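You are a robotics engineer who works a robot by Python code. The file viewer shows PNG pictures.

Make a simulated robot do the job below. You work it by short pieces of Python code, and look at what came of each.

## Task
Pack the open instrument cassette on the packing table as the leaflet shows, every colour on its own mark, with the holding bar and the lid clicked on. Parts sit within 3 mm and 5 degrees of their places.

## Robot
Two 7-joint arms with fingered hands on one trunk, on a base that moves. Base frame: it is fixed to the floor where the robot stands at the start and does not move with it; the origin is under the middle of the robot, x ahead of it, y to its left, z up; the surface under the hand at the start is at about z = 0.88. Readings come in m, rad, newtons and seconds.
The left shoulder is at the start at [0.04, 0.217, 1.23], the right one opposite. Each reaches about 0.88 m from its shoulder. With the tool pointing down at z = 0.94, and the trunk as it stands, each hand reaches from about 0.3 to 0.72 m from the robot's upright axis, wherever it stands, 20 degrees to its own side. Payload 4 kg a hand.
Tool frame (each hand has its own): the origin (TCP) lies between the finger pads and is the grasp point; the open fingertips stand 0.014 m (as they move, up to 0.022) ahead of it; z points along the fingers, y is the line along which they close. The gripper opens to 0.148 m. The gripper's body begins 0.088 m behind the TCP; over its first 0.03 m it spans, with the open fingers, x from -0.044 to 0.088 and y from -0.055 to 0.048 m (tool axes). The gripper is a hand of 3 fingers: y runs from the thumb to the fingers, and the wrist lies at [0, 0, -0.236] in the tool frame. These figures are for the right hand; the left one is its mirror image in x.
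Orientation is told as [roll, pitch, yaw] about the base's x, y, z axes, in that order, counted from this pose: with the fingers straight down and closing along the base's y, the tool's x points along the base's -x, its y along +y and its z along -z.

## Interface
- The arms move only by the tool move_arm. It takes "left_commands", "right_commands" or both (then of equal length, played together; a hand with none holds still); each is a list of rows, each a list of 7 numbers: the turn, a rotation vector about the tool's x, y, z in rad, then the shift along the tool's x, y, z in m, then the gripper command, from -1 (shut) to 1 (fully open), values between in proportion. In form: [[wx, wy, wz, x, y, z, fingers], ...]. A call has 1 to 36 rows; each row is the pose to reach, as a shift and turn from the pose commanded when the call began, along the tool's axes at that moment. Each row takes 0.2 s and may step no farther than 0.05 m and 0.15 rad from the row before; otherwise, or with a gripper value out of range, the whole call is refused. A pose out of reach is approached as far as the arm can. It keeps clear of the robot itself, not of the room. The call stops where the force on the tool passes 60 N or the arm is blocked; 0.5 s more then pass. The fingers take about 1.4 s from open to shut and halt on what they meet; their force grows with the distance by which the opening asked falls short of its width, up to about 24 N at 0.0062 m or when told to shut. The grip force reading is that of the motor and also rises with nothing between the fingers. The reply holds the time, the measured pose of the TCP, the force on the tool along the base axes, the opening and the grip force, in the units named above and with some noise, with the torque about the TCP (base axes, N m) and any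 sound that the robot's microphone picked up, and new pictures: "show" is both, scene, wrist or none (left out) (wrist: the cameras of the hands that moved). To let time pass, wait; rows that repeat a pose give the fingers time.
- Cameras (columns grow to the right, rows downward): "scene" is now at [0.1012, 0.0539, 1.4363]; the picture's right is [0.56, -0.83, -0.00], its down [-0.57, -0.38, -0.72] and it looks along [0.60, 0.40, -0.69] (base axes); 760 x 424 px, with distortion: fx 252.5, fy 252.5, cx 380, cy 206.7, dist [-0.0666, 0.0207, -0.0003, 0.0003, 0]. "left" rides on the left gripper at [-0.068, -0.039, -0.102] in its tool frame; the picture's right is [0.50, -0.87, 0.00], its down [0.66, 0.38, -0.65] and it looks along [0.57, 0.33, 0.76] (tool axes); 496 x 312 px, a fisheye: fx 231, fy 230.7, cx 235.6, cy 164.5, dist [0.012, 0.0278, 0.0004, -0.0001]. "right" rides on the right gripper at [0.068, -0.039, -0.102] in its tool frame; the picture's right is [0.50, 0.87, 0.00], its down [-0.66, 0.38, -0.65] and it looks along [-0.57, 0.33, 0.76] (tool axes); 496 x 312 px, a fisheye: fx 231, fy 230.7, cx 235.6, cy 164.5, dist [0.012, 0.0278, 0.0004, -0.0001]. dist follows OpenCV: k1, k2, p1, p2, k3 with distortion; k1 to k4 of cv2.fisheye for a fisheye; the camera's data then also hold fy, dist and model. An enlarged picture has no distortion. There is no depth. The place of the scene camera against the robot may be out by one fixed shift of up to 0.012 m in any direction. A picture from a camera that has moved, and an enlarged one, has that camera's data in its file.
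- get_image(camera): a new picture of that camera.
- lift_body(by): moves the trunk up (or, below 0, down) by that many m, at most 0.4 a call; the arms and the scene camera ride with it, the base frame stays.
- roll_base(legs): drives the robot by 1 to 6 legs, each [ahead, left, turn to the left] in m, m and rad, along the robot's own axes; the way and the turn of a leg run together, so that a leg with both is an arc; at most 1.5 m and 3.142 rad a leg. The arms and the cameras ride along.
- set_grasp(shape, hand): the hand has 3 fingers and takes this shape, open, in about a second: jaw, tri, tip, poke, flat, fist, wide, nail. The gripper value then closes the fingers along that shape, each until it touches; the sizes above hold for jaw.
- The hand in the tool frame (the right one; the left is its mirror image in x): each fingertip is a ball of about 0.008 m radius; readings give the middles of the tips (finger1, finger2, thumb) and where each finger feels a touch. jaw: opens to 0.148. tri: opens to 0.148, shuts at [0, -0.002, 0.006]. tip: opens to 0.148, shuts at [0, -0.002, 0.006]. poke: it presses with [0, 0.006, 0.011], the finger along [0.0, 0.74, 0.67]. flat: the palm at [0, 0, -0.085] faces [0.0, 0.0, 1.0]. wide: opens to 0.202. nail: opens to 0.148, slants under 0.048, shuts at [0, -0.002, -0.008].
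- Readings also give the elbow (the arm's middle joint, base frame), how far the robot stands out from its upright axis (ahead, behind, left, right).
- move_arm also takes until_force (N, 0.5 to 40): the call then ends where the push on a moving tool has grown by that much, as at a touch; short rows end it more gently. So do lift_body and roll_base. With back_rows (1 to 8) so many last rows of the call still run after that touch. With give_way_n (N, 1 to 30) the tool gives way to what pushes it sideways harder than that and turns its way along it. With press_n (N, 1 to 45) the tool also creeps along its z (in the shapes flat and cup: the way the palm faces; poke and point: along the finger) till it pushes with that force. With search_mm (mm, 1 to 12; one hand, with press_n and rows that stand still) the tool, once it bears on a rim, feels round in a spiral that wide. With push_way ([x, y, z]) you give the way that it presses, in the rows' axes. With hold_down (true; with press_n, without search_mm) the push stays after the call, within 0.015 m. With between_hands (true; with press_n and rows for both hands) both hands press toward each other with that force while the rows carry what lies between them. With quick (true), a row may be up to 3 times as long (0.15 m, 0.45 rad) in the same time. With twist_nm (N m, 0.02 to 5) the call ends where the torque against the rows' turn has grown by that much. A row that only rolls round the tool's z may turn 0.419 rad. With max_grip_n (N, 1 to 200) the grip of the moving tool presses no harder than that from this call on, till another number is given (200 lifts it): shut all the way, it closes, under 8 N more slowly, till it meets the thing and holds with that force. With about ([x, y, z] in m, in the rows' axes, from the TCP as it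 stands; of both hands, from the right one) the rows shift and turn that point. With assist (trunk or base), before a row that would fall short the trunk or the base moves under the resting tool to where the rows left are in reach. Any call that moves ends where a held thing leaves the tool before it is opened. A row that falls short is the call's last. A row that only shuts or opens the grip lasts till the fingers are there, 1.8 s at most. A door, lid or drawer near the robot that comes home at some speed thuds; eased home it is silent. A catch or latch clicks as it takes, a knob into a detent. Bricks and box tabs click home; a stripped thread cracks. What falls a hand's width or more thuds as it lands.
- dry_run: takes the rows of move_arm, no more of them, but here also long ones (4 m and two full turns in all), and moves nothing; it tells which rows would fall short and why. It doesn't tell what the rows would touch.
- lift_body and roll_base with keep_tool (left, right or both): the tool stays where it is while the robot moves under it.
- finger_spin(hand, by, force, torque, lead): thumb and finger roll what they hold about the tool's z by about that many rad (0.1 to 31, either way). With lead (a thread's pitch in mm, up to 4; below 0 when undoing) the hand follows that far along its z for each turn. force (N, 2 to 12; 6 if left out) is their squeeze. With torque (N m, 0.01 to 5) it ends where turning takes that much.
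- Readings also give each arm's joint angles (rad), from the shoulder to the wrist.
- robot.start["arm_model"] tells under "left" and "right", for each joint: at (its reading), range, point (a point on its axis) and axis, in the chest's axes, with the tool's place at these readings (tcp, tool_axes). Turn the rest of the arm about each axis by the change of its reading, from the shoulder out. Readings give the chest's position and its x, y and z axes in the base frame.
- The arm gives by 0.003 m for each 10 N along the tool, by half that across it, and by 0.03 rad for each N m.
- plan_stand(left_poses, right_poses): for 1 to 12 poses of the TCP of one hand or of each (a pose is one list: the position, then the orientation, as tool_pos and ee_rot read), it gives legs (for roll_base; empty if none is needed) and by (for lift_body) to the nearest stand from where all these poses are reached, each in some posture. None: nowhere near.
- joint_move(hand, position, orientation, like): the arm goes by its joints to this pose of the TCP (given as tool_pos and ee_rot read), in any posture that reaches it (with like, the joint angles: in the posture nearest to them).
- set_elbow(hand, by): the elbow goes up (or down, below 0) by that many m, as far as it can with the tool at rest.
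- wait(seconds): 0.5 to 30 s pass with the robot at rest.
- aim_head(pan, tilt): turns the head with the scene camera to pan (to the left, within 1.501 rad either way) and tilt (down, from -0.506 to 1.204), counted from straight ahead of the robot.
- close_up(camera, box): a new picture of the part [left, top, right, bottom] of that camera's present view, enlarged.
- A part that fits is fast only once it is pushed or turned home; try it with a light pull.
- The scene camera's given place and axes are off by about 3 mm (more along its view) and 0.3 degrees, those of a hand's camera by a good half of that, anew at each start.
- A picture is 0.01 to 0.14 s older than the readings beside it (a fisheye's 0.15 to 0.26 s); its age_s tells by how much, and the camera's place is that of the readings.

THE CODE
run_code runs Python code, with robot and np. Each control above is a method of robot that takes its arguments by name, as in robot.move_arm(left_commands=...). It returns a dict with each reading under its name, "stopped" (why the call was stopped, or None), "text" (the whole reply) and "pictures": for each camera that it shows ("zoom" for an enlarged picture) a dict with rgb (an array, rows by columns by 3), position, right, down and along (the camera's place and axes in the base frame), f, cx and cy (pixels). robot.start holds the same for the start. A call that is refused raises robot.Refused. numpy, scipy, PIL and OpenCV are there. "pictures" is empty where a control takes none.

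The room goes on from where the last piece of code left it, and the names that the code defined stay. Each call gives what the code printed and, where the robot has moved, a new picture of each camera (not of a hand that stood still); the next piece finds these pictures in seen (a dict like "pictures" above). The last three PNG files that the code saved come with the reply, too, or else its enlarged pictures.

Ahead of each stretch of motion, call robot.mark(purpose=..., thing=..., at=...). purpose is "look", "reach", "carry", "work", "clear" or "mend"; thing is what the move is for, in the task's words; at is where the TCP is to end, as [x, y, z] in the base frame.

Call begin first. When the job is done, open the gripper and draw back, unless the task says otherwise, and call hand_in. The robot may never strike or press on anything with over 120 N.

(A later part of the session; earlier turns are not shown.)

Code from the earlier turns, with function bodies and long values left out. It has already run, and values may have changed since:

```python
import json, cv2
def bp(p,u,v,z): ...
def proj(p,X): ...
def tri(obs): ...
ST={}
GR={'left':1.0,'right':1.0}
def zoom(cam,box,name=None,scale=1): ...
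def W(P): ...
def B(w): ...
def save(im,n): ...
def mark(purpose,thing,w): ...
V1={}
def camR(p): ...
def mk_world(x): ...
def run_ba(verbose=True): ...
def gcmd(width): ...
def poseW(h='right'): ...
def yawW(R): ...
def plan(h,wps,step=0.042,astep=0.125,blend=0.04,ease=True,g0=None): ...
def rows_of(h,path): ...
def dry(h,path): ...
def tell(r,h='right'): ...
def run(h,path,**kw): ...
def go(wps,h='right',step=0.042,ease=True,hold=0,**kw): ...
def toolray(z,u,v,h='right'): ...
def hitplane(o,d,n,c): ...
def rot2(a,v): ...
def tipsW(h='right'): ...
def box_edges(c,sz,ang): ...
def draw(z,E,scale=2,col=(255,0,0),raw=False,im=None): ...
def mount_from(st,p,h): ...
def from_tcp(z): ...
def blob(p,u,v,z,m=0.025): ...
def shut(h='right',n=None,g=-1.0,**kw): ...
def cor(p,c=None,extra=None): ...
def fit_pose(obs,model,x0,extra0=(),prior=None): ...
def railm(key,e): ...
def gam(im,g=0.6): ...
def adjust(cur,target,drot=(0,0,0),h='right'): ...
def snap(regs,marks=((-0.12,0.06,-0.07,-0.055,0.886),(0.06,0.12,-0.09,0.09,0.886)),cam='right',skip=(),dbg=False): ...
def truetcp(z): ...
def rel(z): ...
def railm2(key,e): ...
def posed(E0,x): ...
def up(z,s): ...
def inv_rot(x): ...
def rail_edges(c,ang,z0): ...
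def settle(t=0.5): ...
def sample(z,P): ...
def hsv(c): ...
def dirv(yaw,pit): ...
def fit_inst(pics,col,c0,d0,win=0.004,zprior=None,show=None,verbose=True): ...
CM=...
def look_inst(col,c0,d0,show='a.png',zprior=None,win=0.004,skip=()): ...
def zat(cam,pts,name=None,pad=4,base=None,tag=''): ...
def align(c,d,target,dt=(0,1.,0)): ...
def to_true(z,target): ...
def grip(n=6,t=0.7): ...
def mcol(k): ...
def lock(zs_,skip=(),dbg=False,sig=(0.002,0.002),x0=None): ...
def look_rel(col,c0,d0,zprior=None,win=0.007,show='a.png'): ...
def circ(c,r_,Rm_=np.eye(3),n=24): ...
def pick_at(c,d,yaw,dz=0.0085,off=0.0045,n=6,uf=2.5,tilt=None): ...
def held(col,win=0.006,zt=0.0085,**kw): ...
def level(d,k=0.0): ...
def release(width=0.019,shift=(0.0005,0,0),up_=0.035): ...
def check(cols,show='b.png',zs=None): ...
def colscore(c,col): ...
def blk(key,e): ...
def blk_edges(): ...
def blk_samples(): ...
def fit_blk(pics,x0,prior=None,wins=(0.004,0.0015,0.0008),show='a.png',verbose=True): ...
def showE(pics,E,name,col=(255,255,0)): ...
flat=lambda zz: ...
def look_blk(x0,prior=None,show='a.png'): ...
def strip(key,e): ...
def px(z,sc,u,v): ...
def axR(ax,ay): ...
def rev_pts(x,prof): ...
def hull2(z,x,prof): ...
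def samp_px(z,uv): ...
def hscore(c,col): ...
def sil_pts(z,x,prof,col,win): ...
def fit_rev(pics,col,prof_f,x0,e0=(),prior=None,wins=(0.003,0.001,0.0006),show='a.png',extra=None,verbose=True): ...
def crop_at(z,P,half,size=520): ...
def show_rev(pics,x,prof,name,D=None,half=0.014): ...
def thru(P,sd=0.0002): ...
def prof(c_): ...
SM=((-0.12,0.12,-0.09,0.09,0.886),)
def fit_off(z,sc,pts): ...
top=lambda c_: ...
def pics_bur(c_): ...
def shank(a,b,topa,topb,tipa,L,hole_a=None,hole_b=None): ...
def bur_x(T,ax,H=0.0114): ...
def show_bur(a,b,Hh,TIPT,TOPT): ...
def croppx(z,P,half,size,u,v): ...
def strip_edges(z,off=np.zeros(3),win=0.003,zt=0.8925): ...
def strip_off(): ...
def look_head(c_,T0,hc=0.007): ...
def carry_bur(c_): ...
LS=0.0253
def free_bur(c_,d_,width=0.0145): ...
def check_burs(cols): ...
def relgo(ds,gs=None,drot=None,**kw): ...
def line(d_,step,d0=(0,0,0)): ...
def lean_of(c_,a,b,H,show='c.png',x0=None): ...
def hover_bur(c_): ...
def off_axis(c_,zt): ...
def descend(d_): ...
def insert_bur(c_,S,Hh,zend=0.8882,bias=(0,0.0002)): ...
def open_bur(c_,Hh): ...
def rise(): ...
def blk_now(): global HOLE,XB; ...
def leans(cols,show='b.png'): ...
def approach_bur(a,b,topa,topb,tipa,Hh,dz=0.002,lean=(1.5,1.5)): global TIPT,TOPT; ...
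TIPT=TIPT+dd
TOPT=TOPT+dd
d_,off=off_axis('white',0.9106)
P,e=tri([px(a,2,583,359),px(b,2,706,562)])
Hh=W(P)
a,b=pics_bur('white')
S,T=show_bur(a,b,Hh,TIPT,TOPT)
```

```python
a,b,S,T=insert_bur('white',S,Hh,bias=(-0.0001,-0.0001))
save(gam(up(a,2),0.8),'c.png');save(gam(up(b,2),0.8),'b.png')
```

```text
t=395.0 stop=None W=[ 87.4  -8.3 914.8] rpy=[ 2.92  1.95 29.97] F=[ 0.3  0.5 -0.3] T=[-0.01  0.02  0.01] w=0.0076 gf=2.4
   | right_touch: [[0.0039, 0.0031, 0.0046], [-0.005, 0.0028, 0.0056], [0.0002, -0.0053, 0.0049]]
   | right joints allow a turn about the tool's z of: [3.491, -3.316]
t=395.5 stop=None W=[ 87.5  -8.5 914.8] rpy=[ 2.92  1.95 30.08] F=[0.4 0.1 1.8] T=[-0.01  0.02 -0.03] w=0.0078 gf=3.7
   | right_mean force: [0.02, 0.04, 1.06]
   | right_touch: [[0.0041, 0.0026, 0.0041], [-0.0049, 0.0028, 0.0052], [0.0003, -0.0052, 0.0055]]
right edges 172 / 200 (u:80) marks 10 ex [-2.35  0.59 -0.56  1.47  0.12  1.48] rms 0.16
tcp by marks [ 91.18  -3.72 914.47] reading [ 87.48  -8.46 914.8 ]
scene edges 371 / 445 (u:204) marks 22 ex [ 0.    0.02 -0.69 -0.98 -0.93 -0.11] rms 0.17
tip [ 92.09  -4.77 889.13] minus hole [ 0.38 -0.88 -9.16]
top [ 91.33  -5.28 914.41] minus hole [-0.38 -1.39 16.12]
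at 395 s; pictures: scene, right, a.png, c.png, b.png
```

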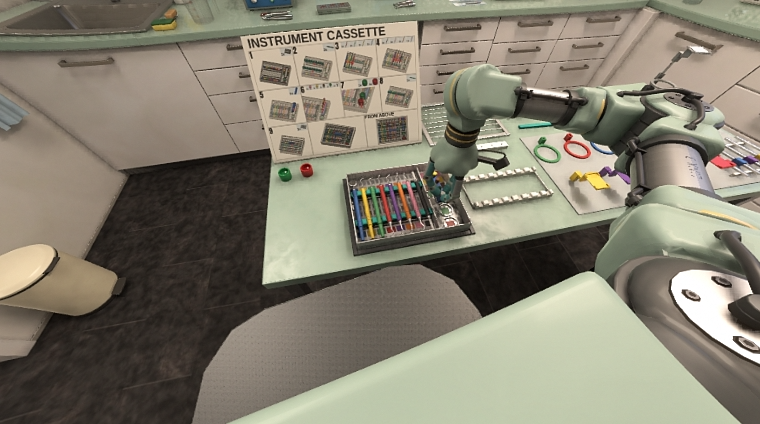

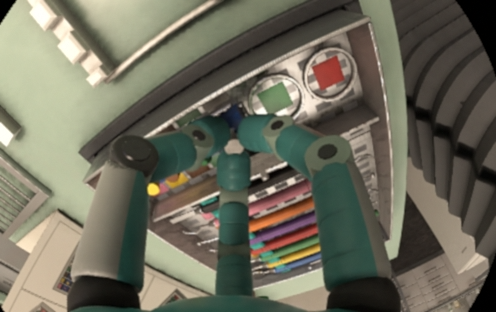

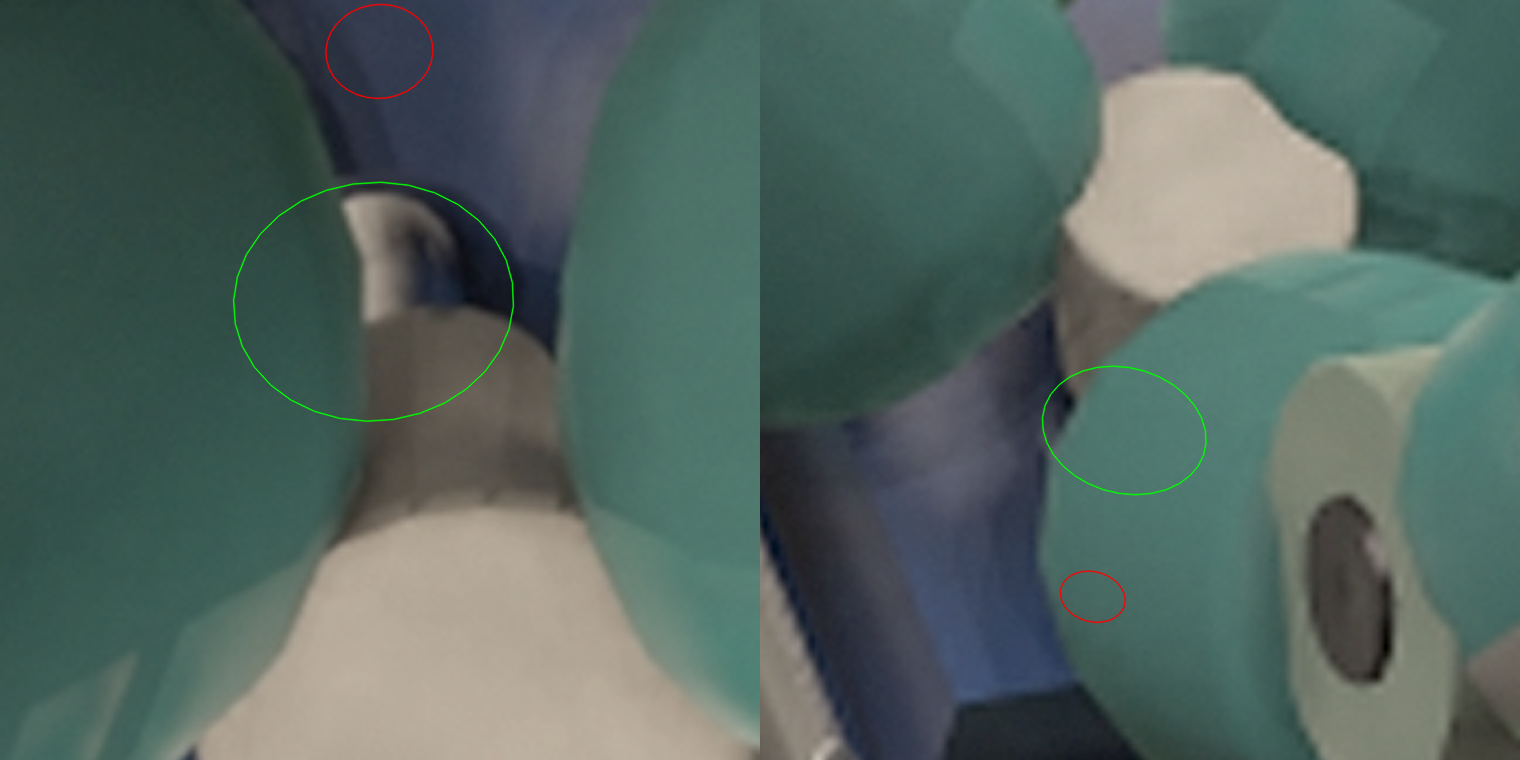

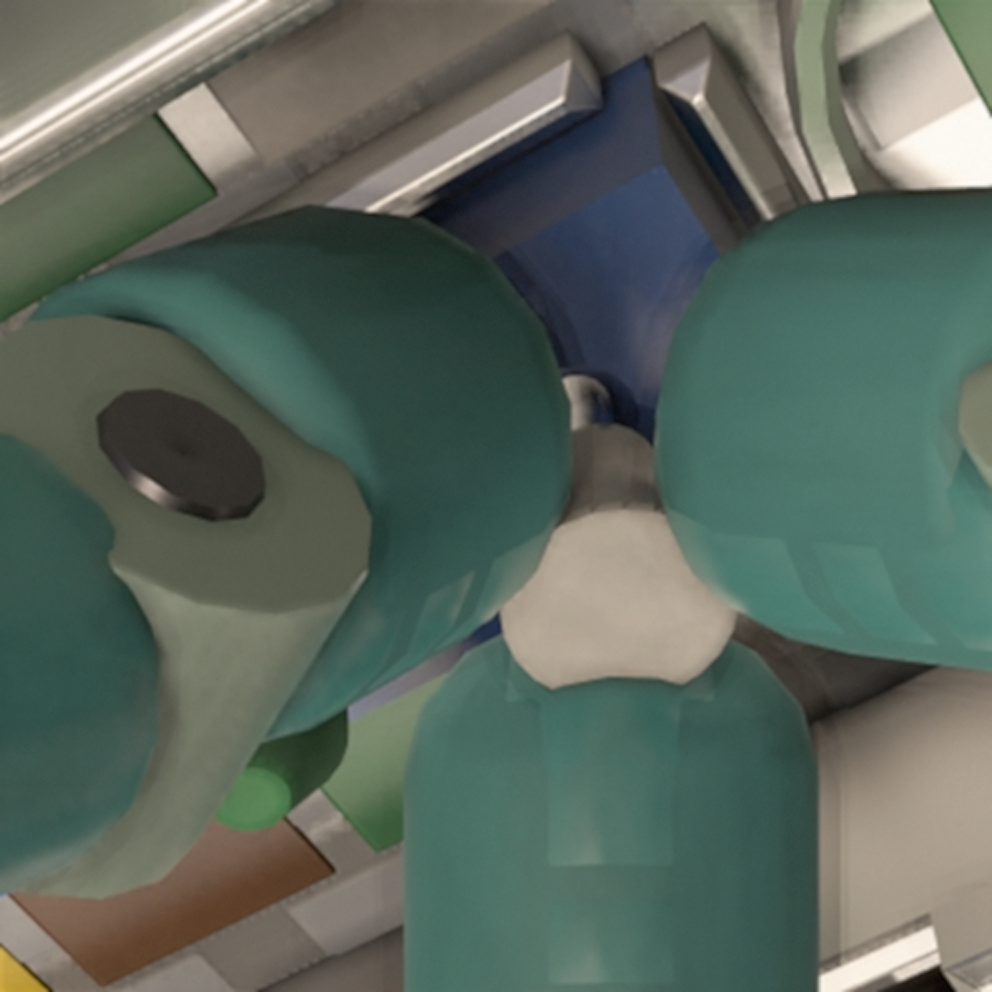

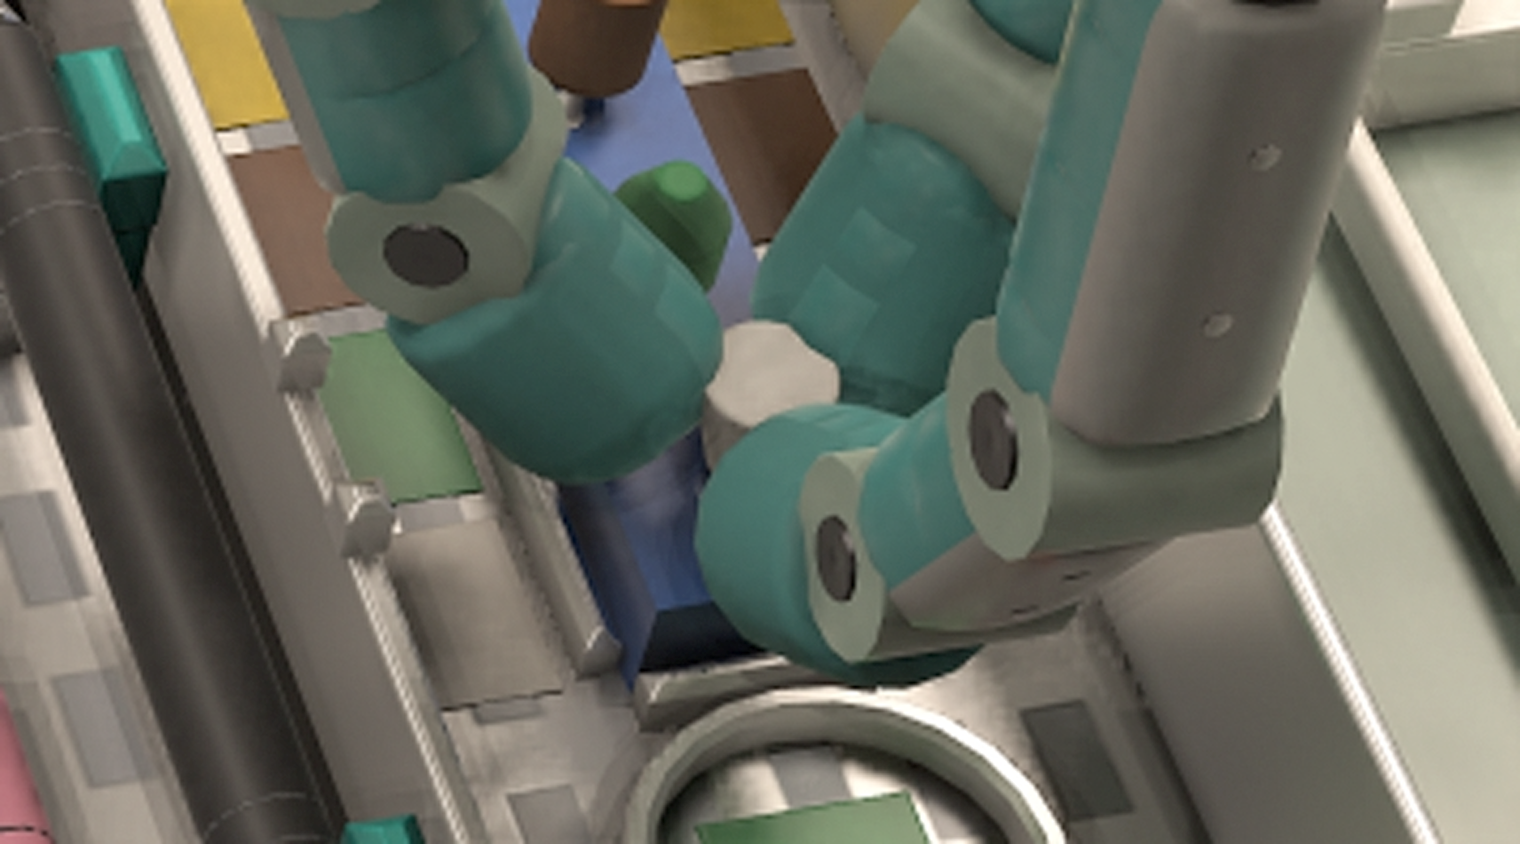

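```python
P1,e=tri([px(a,2,618.5,604),px(b,2,771,373)]);o1=W(P1)-Hh;print(np.round(W(P1)*1000,2),e,np.round(o1*1000,2))
r=relgo([[0,0.0002,0.0005],[-0.0005,0.0003,0.0005],[-0.0005,0.0003,0.0002]]);settle()
a,b=pics_bur('white');S,T=show_bur(a,b,Hh,TIPT,TOPT);print('top minus hole',np.round((T-Hh)*1000,2))
save(gam(up(a,2),0.8),'c.png');save(gam(up(b,2),0.8),'b.png')
```

```text
[ 91.24  -4.98 914.19] [0.0001, 0.0001] [-0.47 -1.09 15.9 ]
t=396.2 stop=None W=[ 87.2  -7.7 914.8] rpy=[ 2.92  1.95 30.08] F=[1.  1.  1.4] T=[ 0.03 -0.02  0.01] w=0.0078 gf=3.5
   | right_touch: [[0.0046, 0.0033, 0.0052], [-0.0051, 0.0032, 0.0046], [0.0003, -0.0048, 0.0052]]
   | right joints allow a turn about the tool's z of: [3.491, -3.316]
right edges 167 / 196 (u:78) marks 9 ex [-2.35  0.52 -0.58  1.29  0.12  1.49] rms 0.16
tcp by marks [ 91.01  -3.38 914.24] reading [ 87.27  -8.09 914.5 ]
scene edges 364 / 434 (u:198) marks 22 ex [-0.08 -0.   -0.55 -1.01 -0.78 -0.15] rms 0.17
tip [ 91.92  -4.43 888.9 ] minus hole [ 0.21 -0.53 -9.39]
top minus hole [-0.55 -1.05 15.89]
at 397 s; pictures: scene, a.png, c.png, b.png
```

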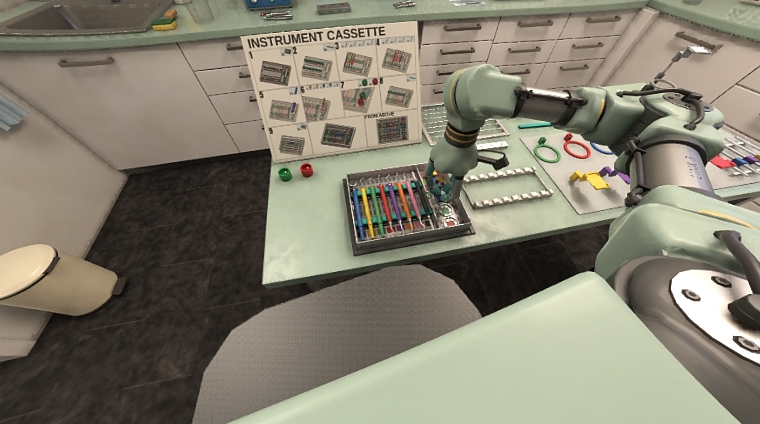

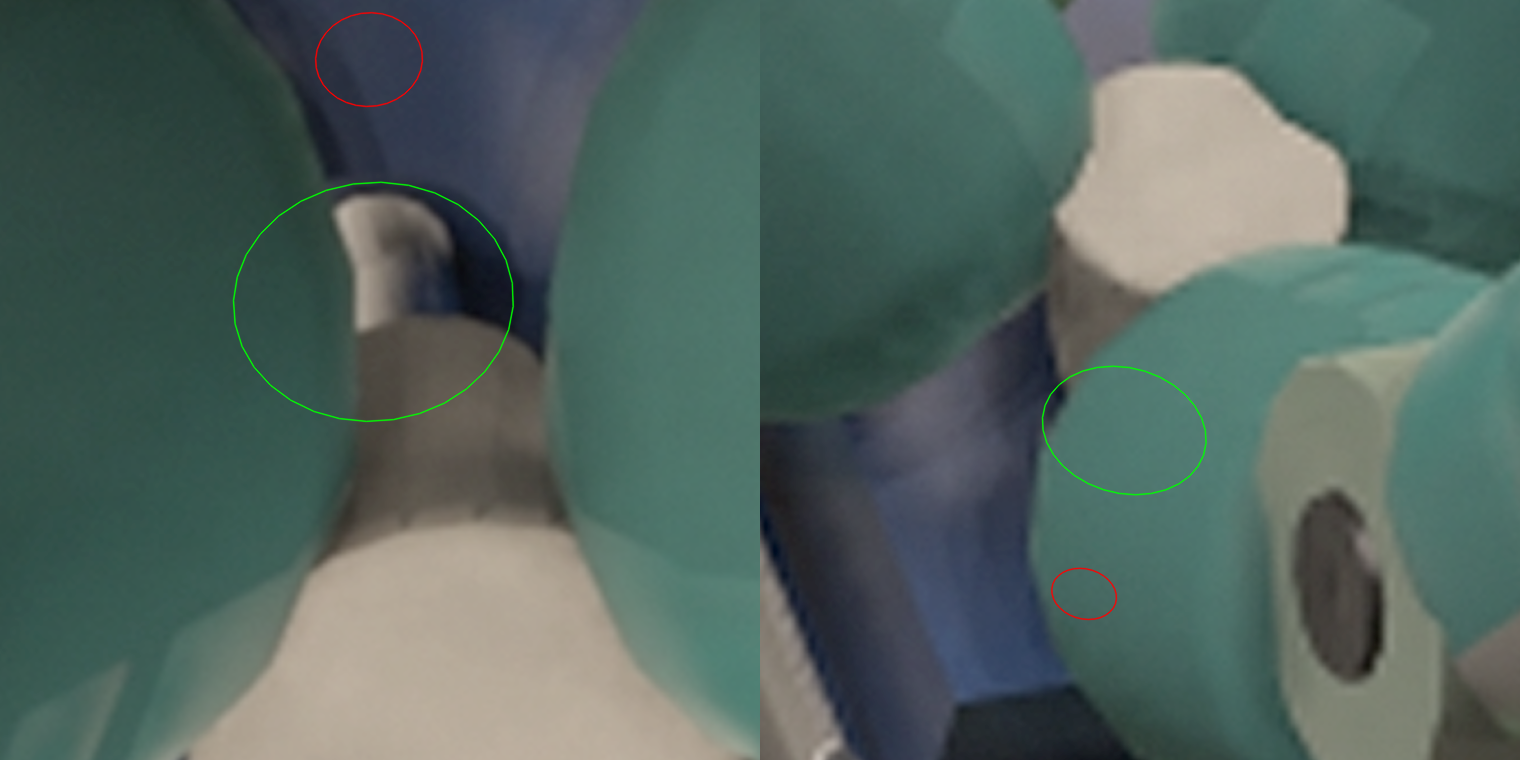

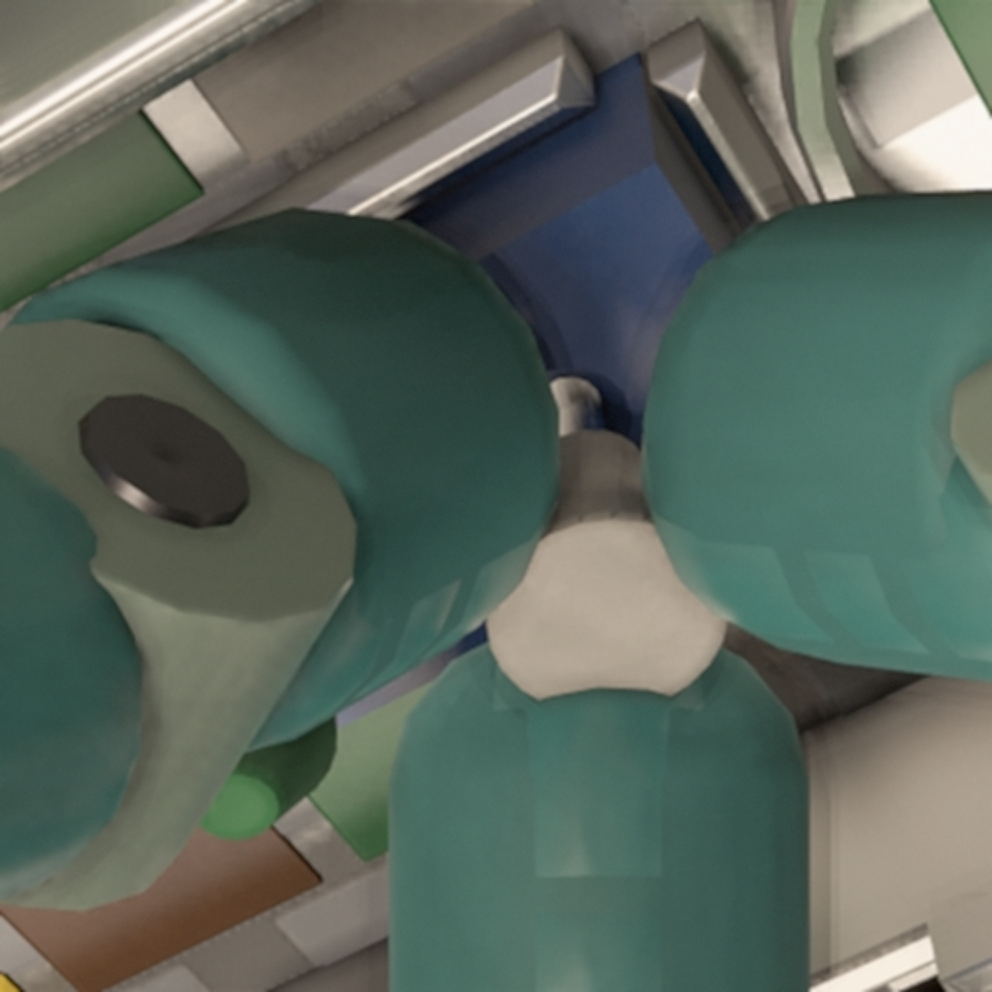

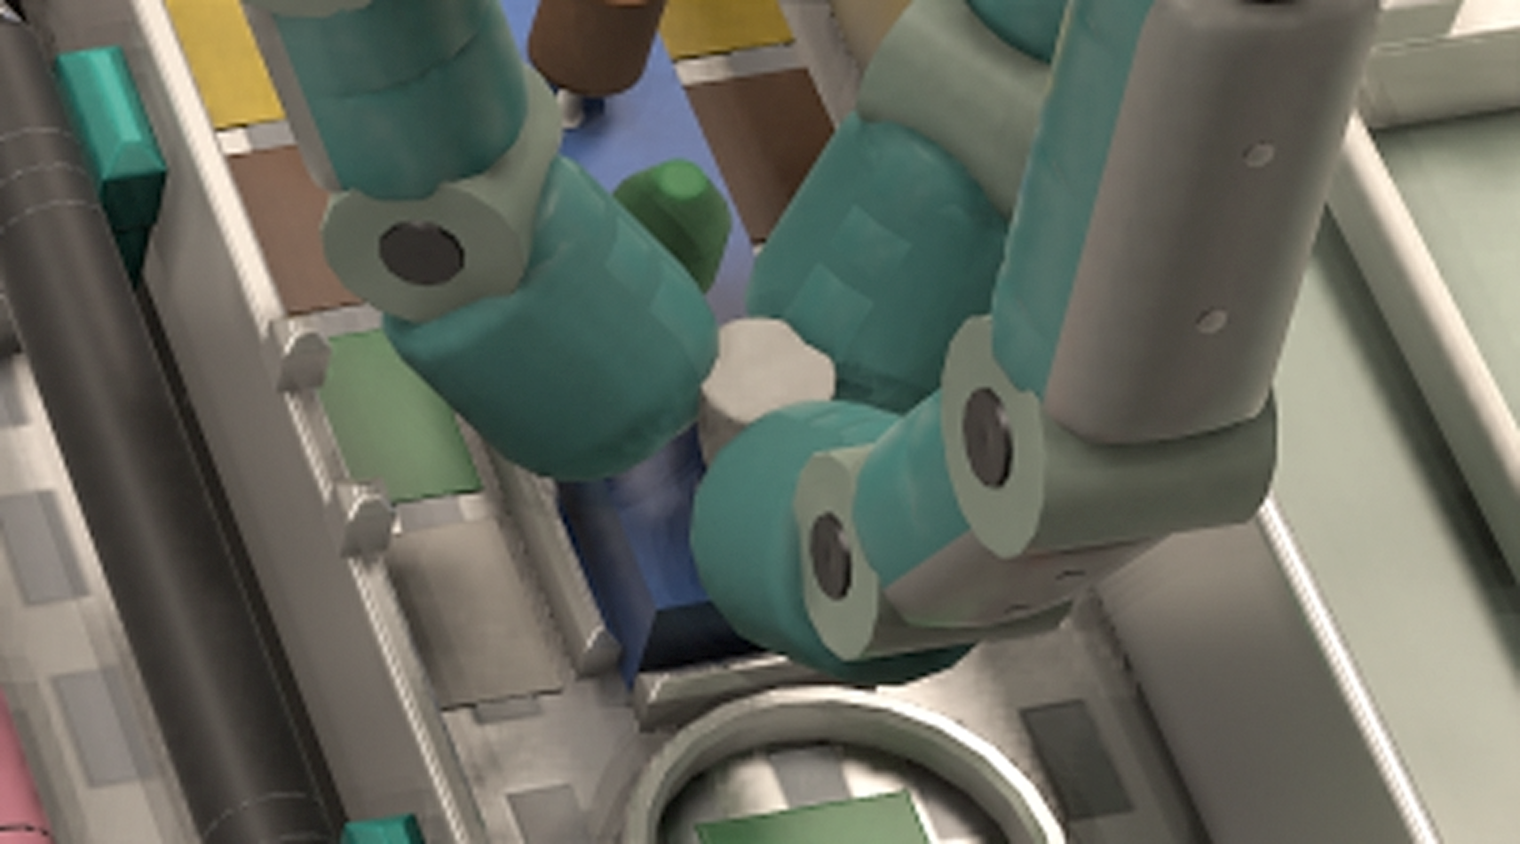

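```python
import inspect
mark('clear','white bur',poseW()[0]+[0,0,0.035])
r=relgo([[0,0,0]],[gcmd(0.018)]);settle()
a,b=pics_bur('white')
save(gam(up(a,2),0.8),'a.png');save(gam(up(b,2),0.8),'b.png')
print(a['rgb'].shape,b['rgb'].shape)
print(proj(cor(a),Hh+[0,0,0.016]),proj(cor(b),Hh+[0,0,0.016]))
```

```text
t=397.8 stop=None W=[ 88.   -7.2 913.8] rpy=[ 2.92  1.95 30.08] F=[0.4 0.4 0.4] T=[-0.02  0.01  0.04] w=0.0169 gf=0.1
   | right_mean force: [-0.01, 0.13, 1.07]
   | right joints allow a turn about the tool's z of: [3.491, -3.316]
right edges 175 / 202 (u:82) marks 9 ex [-0.71 -1.46 -0.13  2.84  0.09  1.59] rms 0.17
tcp by marks [ 90.49  -3.36 913.54] reading [ 87.97  -7.04 913.9 ]
scene edges 359 / 416 (u:202) marks 22 ex [ 0.19  0.17 -0.67 -0.71 -1.13  0.08] rms 0.18
(496, 496, 3) (422, 760, 3)
[[-1509.1283  1772.2437]] [[-1178.4859 -1879.2906]]
at 398 s; pictures: scene, right, a.png, b.png
```

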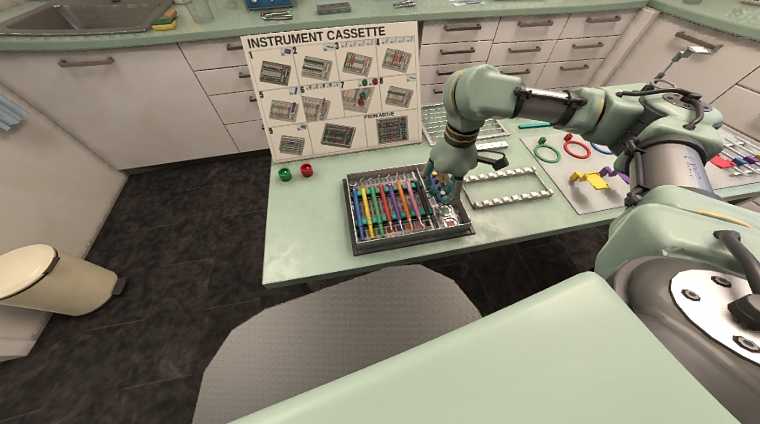

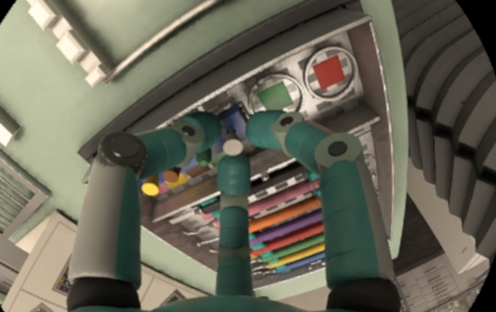

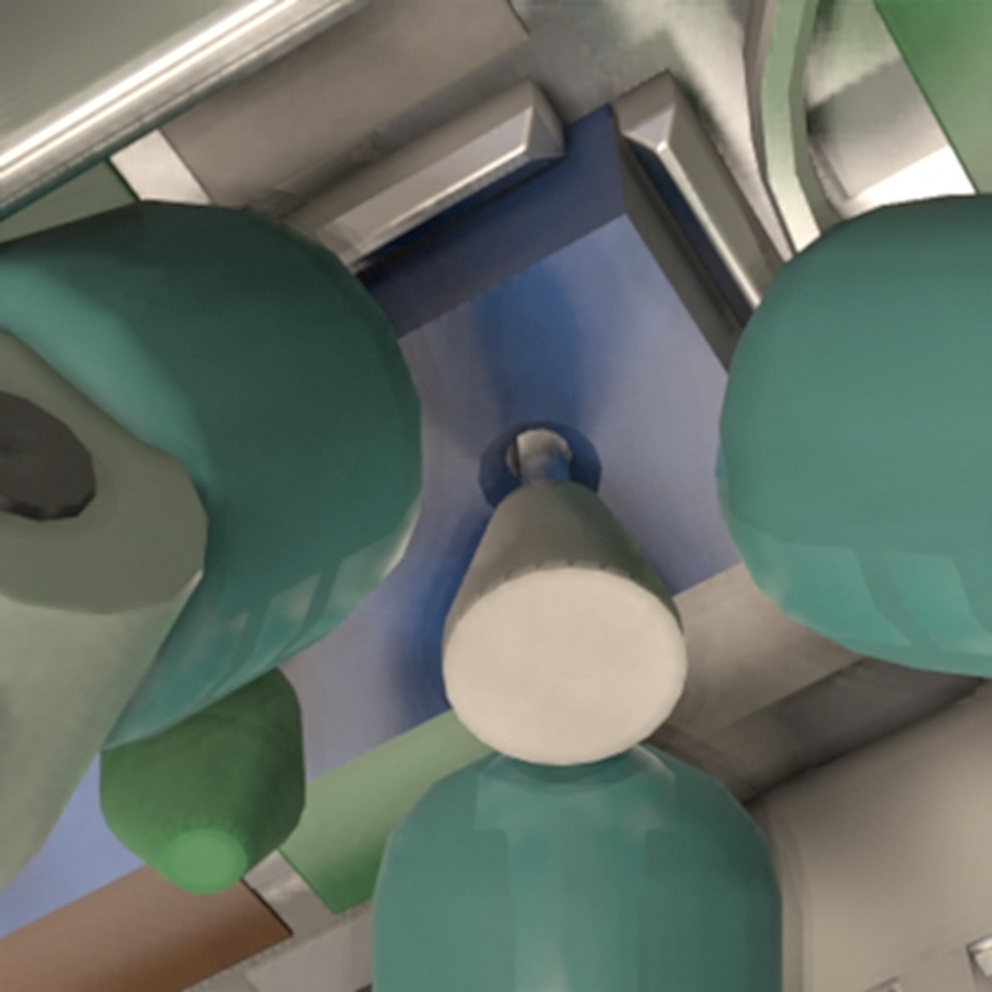

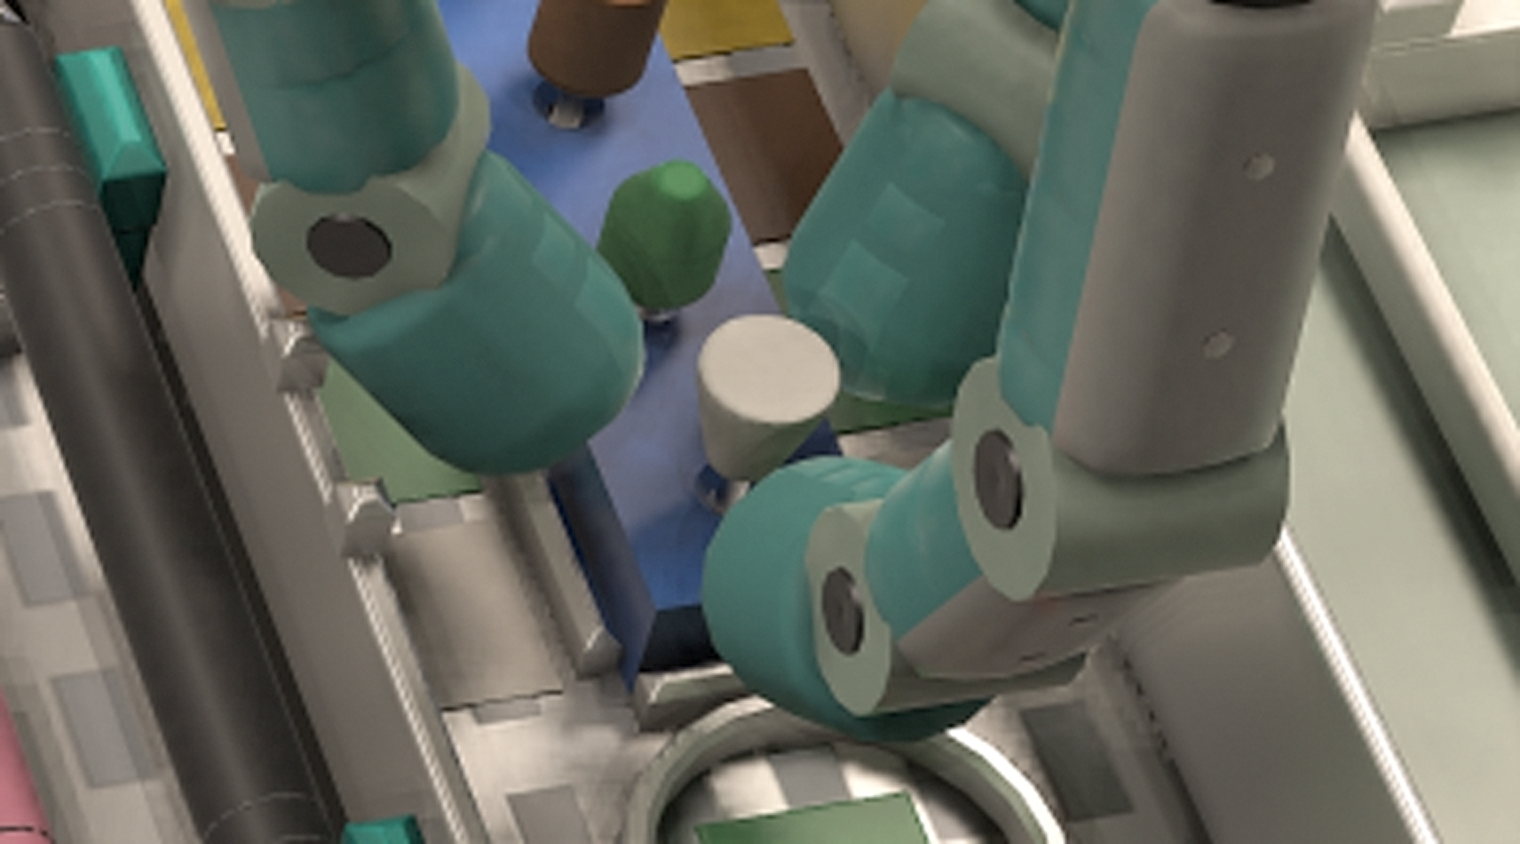

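```python
X,e=tri([px(a,2,564.5,665.5),px(b,2,768.5,369)])
print(X,e,W(X) )
```

```text
[0.7797 0.366  0.9139] [0.0, 0.0] [ 0.0913 -0.0042  0.9139]
at 398 s; pictures: none, as the robot has not moved
```

```python
zc,=snap([(-0.305,-0.2,0.12,0.175,0.881,0.91)],marks=SM,cam='scene')
save(gam(up(zc,2),0.8),'a.png')
z=zoom('scene',[335,72,385,118],'b.png',2)
z=zoom('scene',[375,75,425,150],'c.png',2)
```

```text
scene edges 362 / 418 (u:204) marks 22 ex [ 0.1   0.09 -0.66 -0.85 -0.98  0.01] rms 0.18
at 398 s; pictures: a.png, b.png, c.png
```

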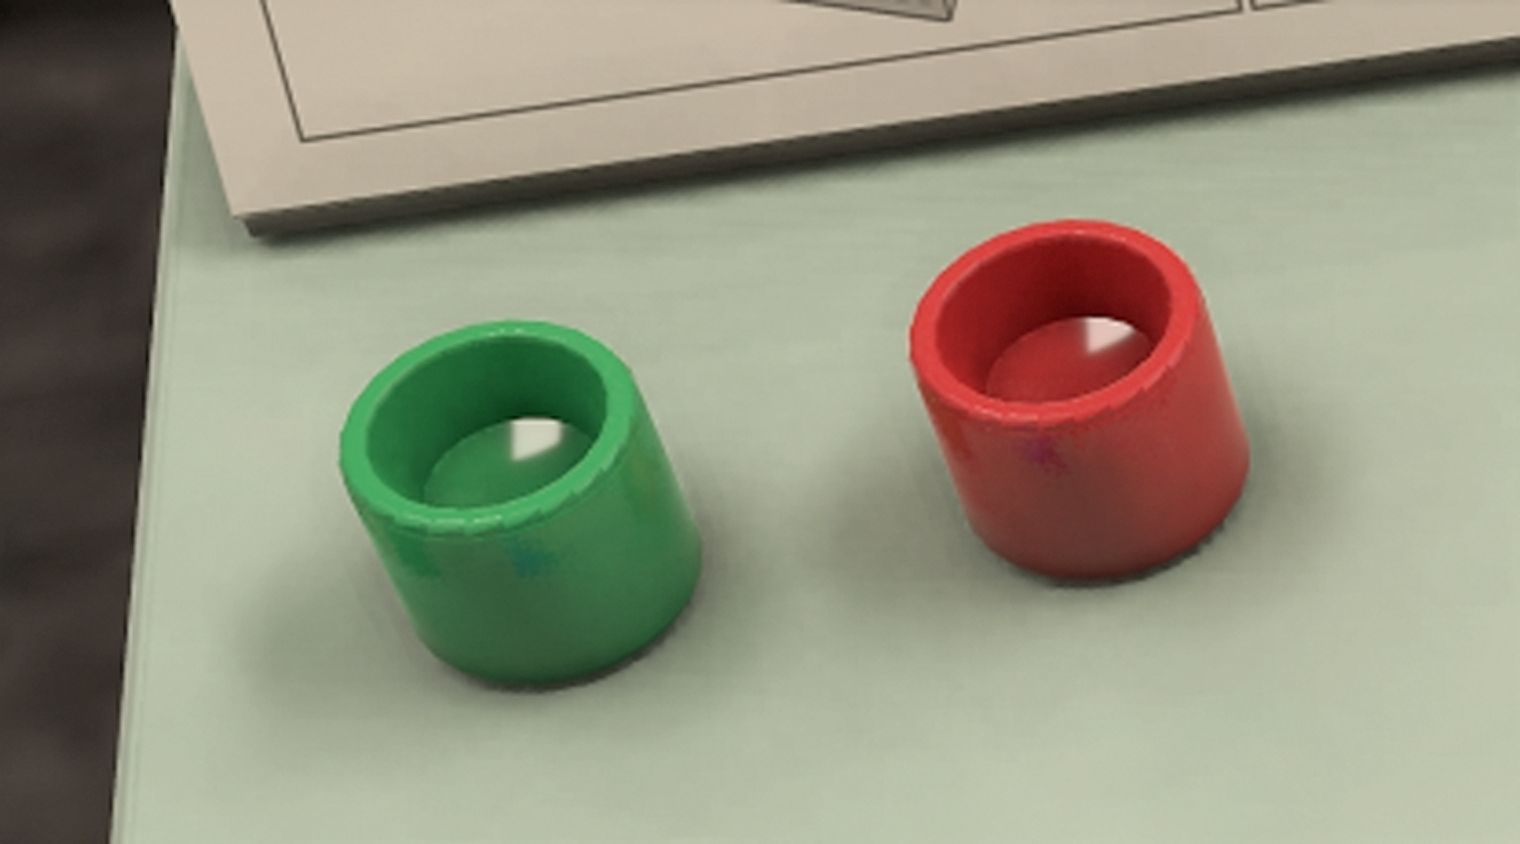

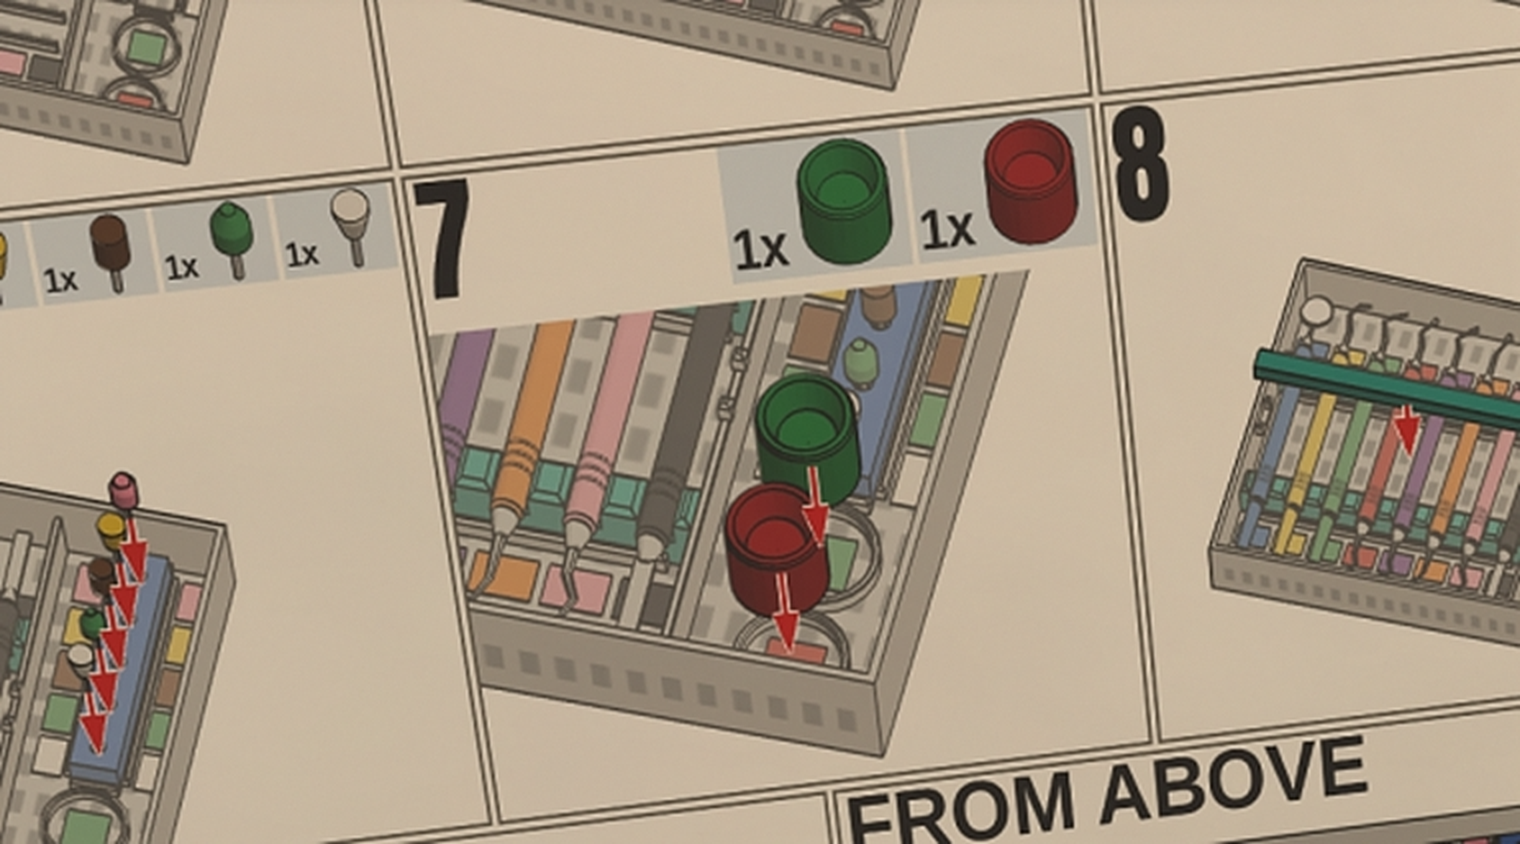

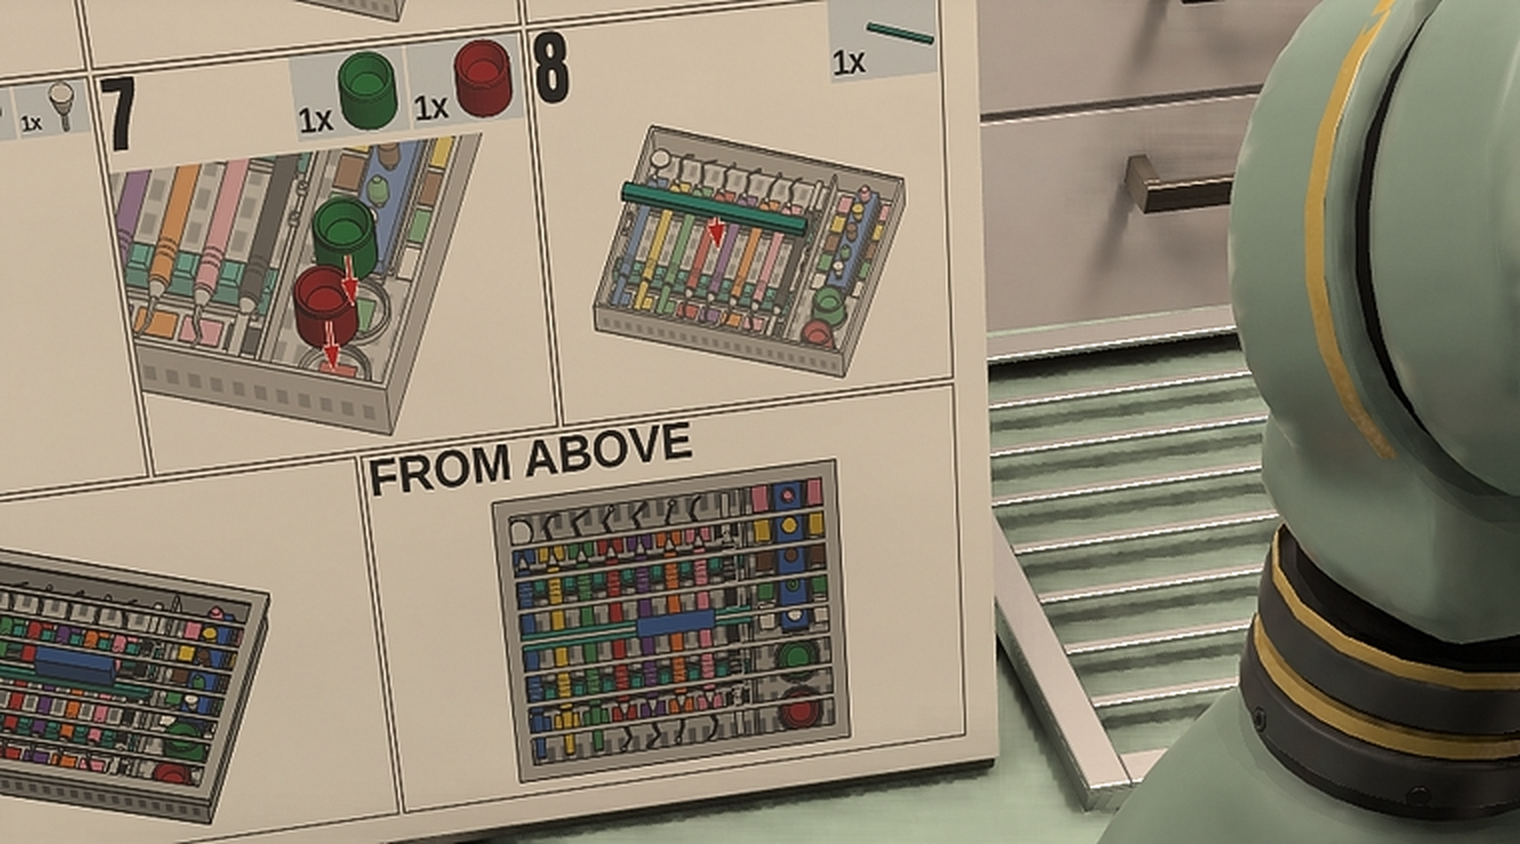

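```python
print(prof('brown'))
def cup_prof(e): return [(e[0]-0.0006,0),(e[0],0.0006),(e[0],e[1]-0.0006),(e[0]-0.0006,e[1])]
print(V1['cups','scene']['position'],zc['position'],V1['cups','scene'].get('ex'))
```

```text
[(0, 0.0046), (0.0005, 0.005), (0.011099999999999999, 0.005), (0.0116, 0.0046)]
[1.0612 0.6866 1.4075] [1.157  0.2441 1.3732] [ 0.0003 -0.0005  0.0003 -0.0005  0.0011 -0.0004]
at 398 s; pictures: none, as the robot has not moved
```

```python
def cup_prof(e): return [(0,e[0]-0.0005),(0.0005,e[0]),(e[1]-0.0005,e[0]),(e[1],e[0]-0.0005)]
hscore0=hscore
def hscore(c,col):
    if col=='gcup':
        h=hsv(np.nan_to_num(c));dh=lambda a:np.abs((h[:,0]-a+180)%360-180)
        s=np.clip(np.minimum((22-dh(132))/10+0.5,(h[:,1]-0.33)/0.2+0.5),0,1);s[np.isnan(c[:,0])]=0;return s
    if col=='rcup':
        h=hsv(np.nan_to_num(c));dh=lambda a:np.abs((h[:,0]-a+180)%360-180)
        s=np.clip(np.minimum((18-dh(2))/10+0.5,(h[:,1]-0.36)/0.2+0.5),0,1);s[np.isnan(c[:,0])]=0;return s
    return hscore0(c,col)
def show_rev(pics,x,prof,name,D=None,half=None):
    ims=[];big=prof[-1][1]>0.01
    for i,z in enumerate(pics):
        im,fw,_=crop_at(z,x[:3]+[0,0,0.012 if big else 0.003],0.03 if big else 0.014,600 if big else 440);V,_=hull2(z,x,prof)
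        cv2.polylines(im,[np.round(fw(V)*16).astype(np.int32)],True,(0,255,255),1,cv2.LINE_AA,4)
        if D is not None:
            for p in D[i][0]: cv2.circle(im,tuple(np.round(fw(p)[0]).astype(int)),1,(0,0,255),-1)
        ims.append(im)
    save(np.hstack(ims),name)
# first guesses from the rim centres
g0=W(bp(*px(zc,2,487,425),0.905));r0=W(bp(*px(zc,2,1053,318),0.905));print(g0,r0)
XC={}
for c_,p0,nm in [('gcup',g0,'a.png'),('rcup',r0,'b.png')]:
    XC[c_]=fit_rev([zc,V1['cups','scene']],c_,cup_prof,np.r_[p0[:2],0.881,0,0],(0.014,0.024),prior=lambda x:[x[3]/0.005,x[4]/0.005,(x[2]-0.881)/0.001],wins=(0.005,0.003,0.001,0.0006),show=nm)
```

```text
[-0.2787  0.1458  0.905 ] [-0.2224  0.1499  0.905 ]
gcup base [-278.54  145.63  882.35] lean(u,v) [ 0. -0.] e [14.75 23.64] sd [0.12 0.17 0.21] [0.3 0.3] n [70, 70] med 0.76
rcup base [-222.16  148.97  882.84] lean(u,v) [ 0.  -0.1] e [14.77 23.4 ] sd [0.1  0.16 0.2 ] [0.3 0.3] n [70, 70] med 0.74
at 398 s; pictures: a.png, b.png
```

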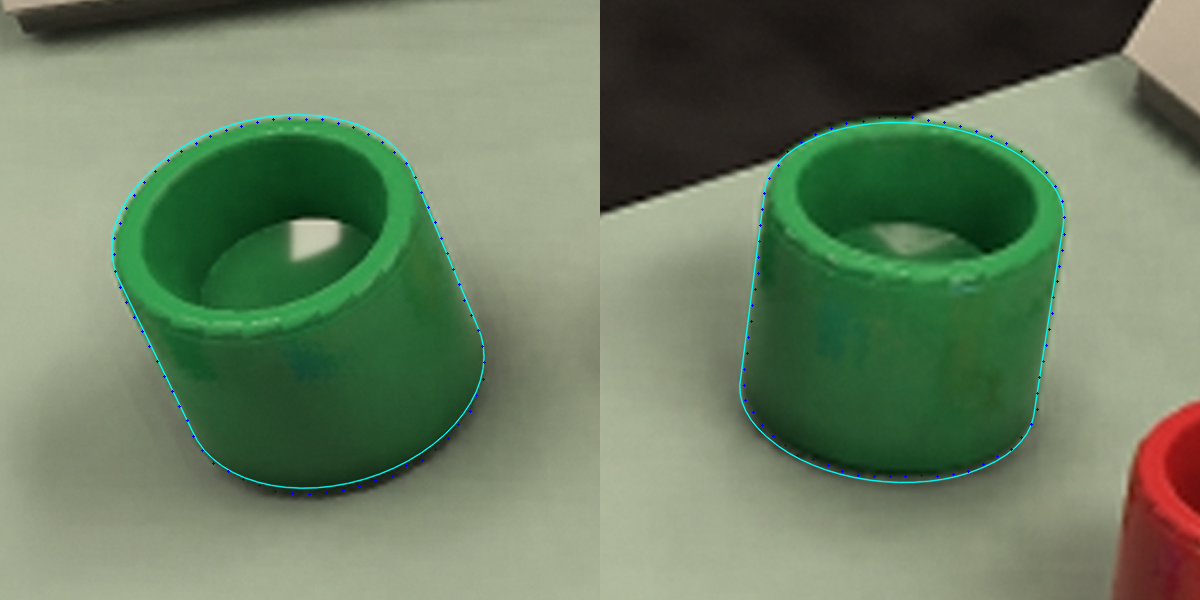

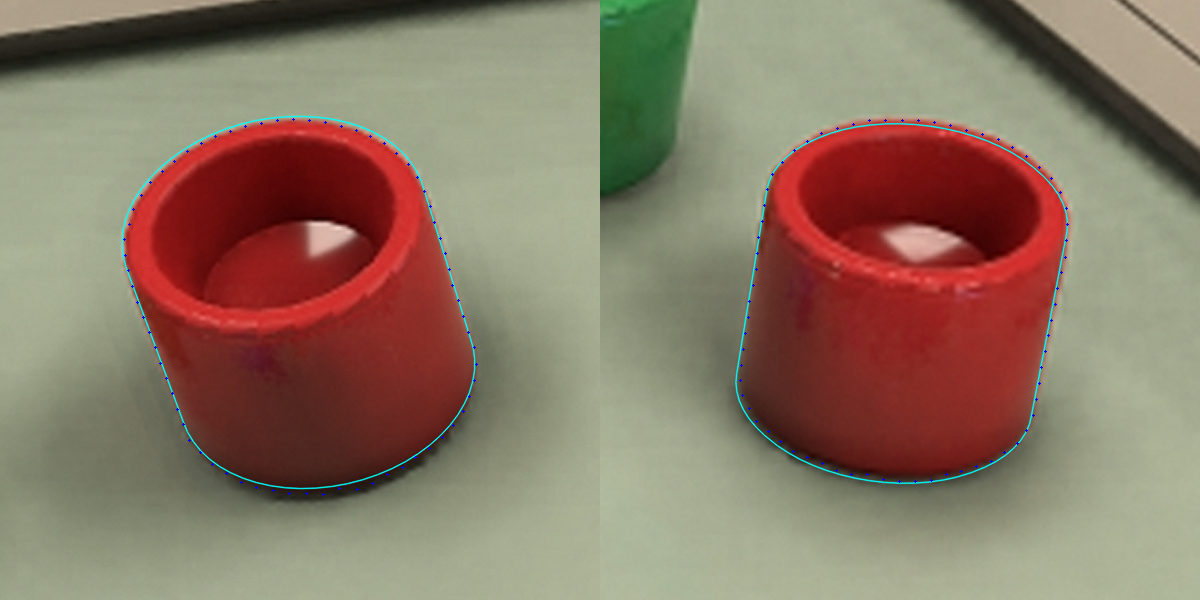

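```python
ra,rb=snap([(0.07,0.113,-0.058,-0.016,0.886,0.894),(0.07,0.113,-0.096,-0.054,0.886,0.894)],marks=CM)
rs,=snap([(0.055,0.125,-0.098,-0.016,0.886,0.916)],marks=SM,cam='scene')
save(np.hstack([gam(up(ra,1.5),0.8),gam(up(rb,1.5),0.8)]) if ra['rgb'].shape[0]==rb['rgb'].shape[0] else gam(up(ra,2),0.8),'a.png')
save(gam(up(rb,2),0.8),'b.png')
save(gam(up(rs,2),0.8),'c.png')
```

```text
right edges 175 / 202 (u:84) marks 9 ex [-0.71 -1.45 -0.12  2.91  0.09  1.63] rms 0.17
tcp by marks [ 90.49  -3.36 913.54] reading [ 87.97  -7.04 913.9 ]
scene edges 354 / 411 (u:202) marks 22 ex [ 0.14  0.09 -0.65 -0.83 -1.05  0.08] rms 0.17
at 398 s; pictures: a.png, b.png, c.png
```

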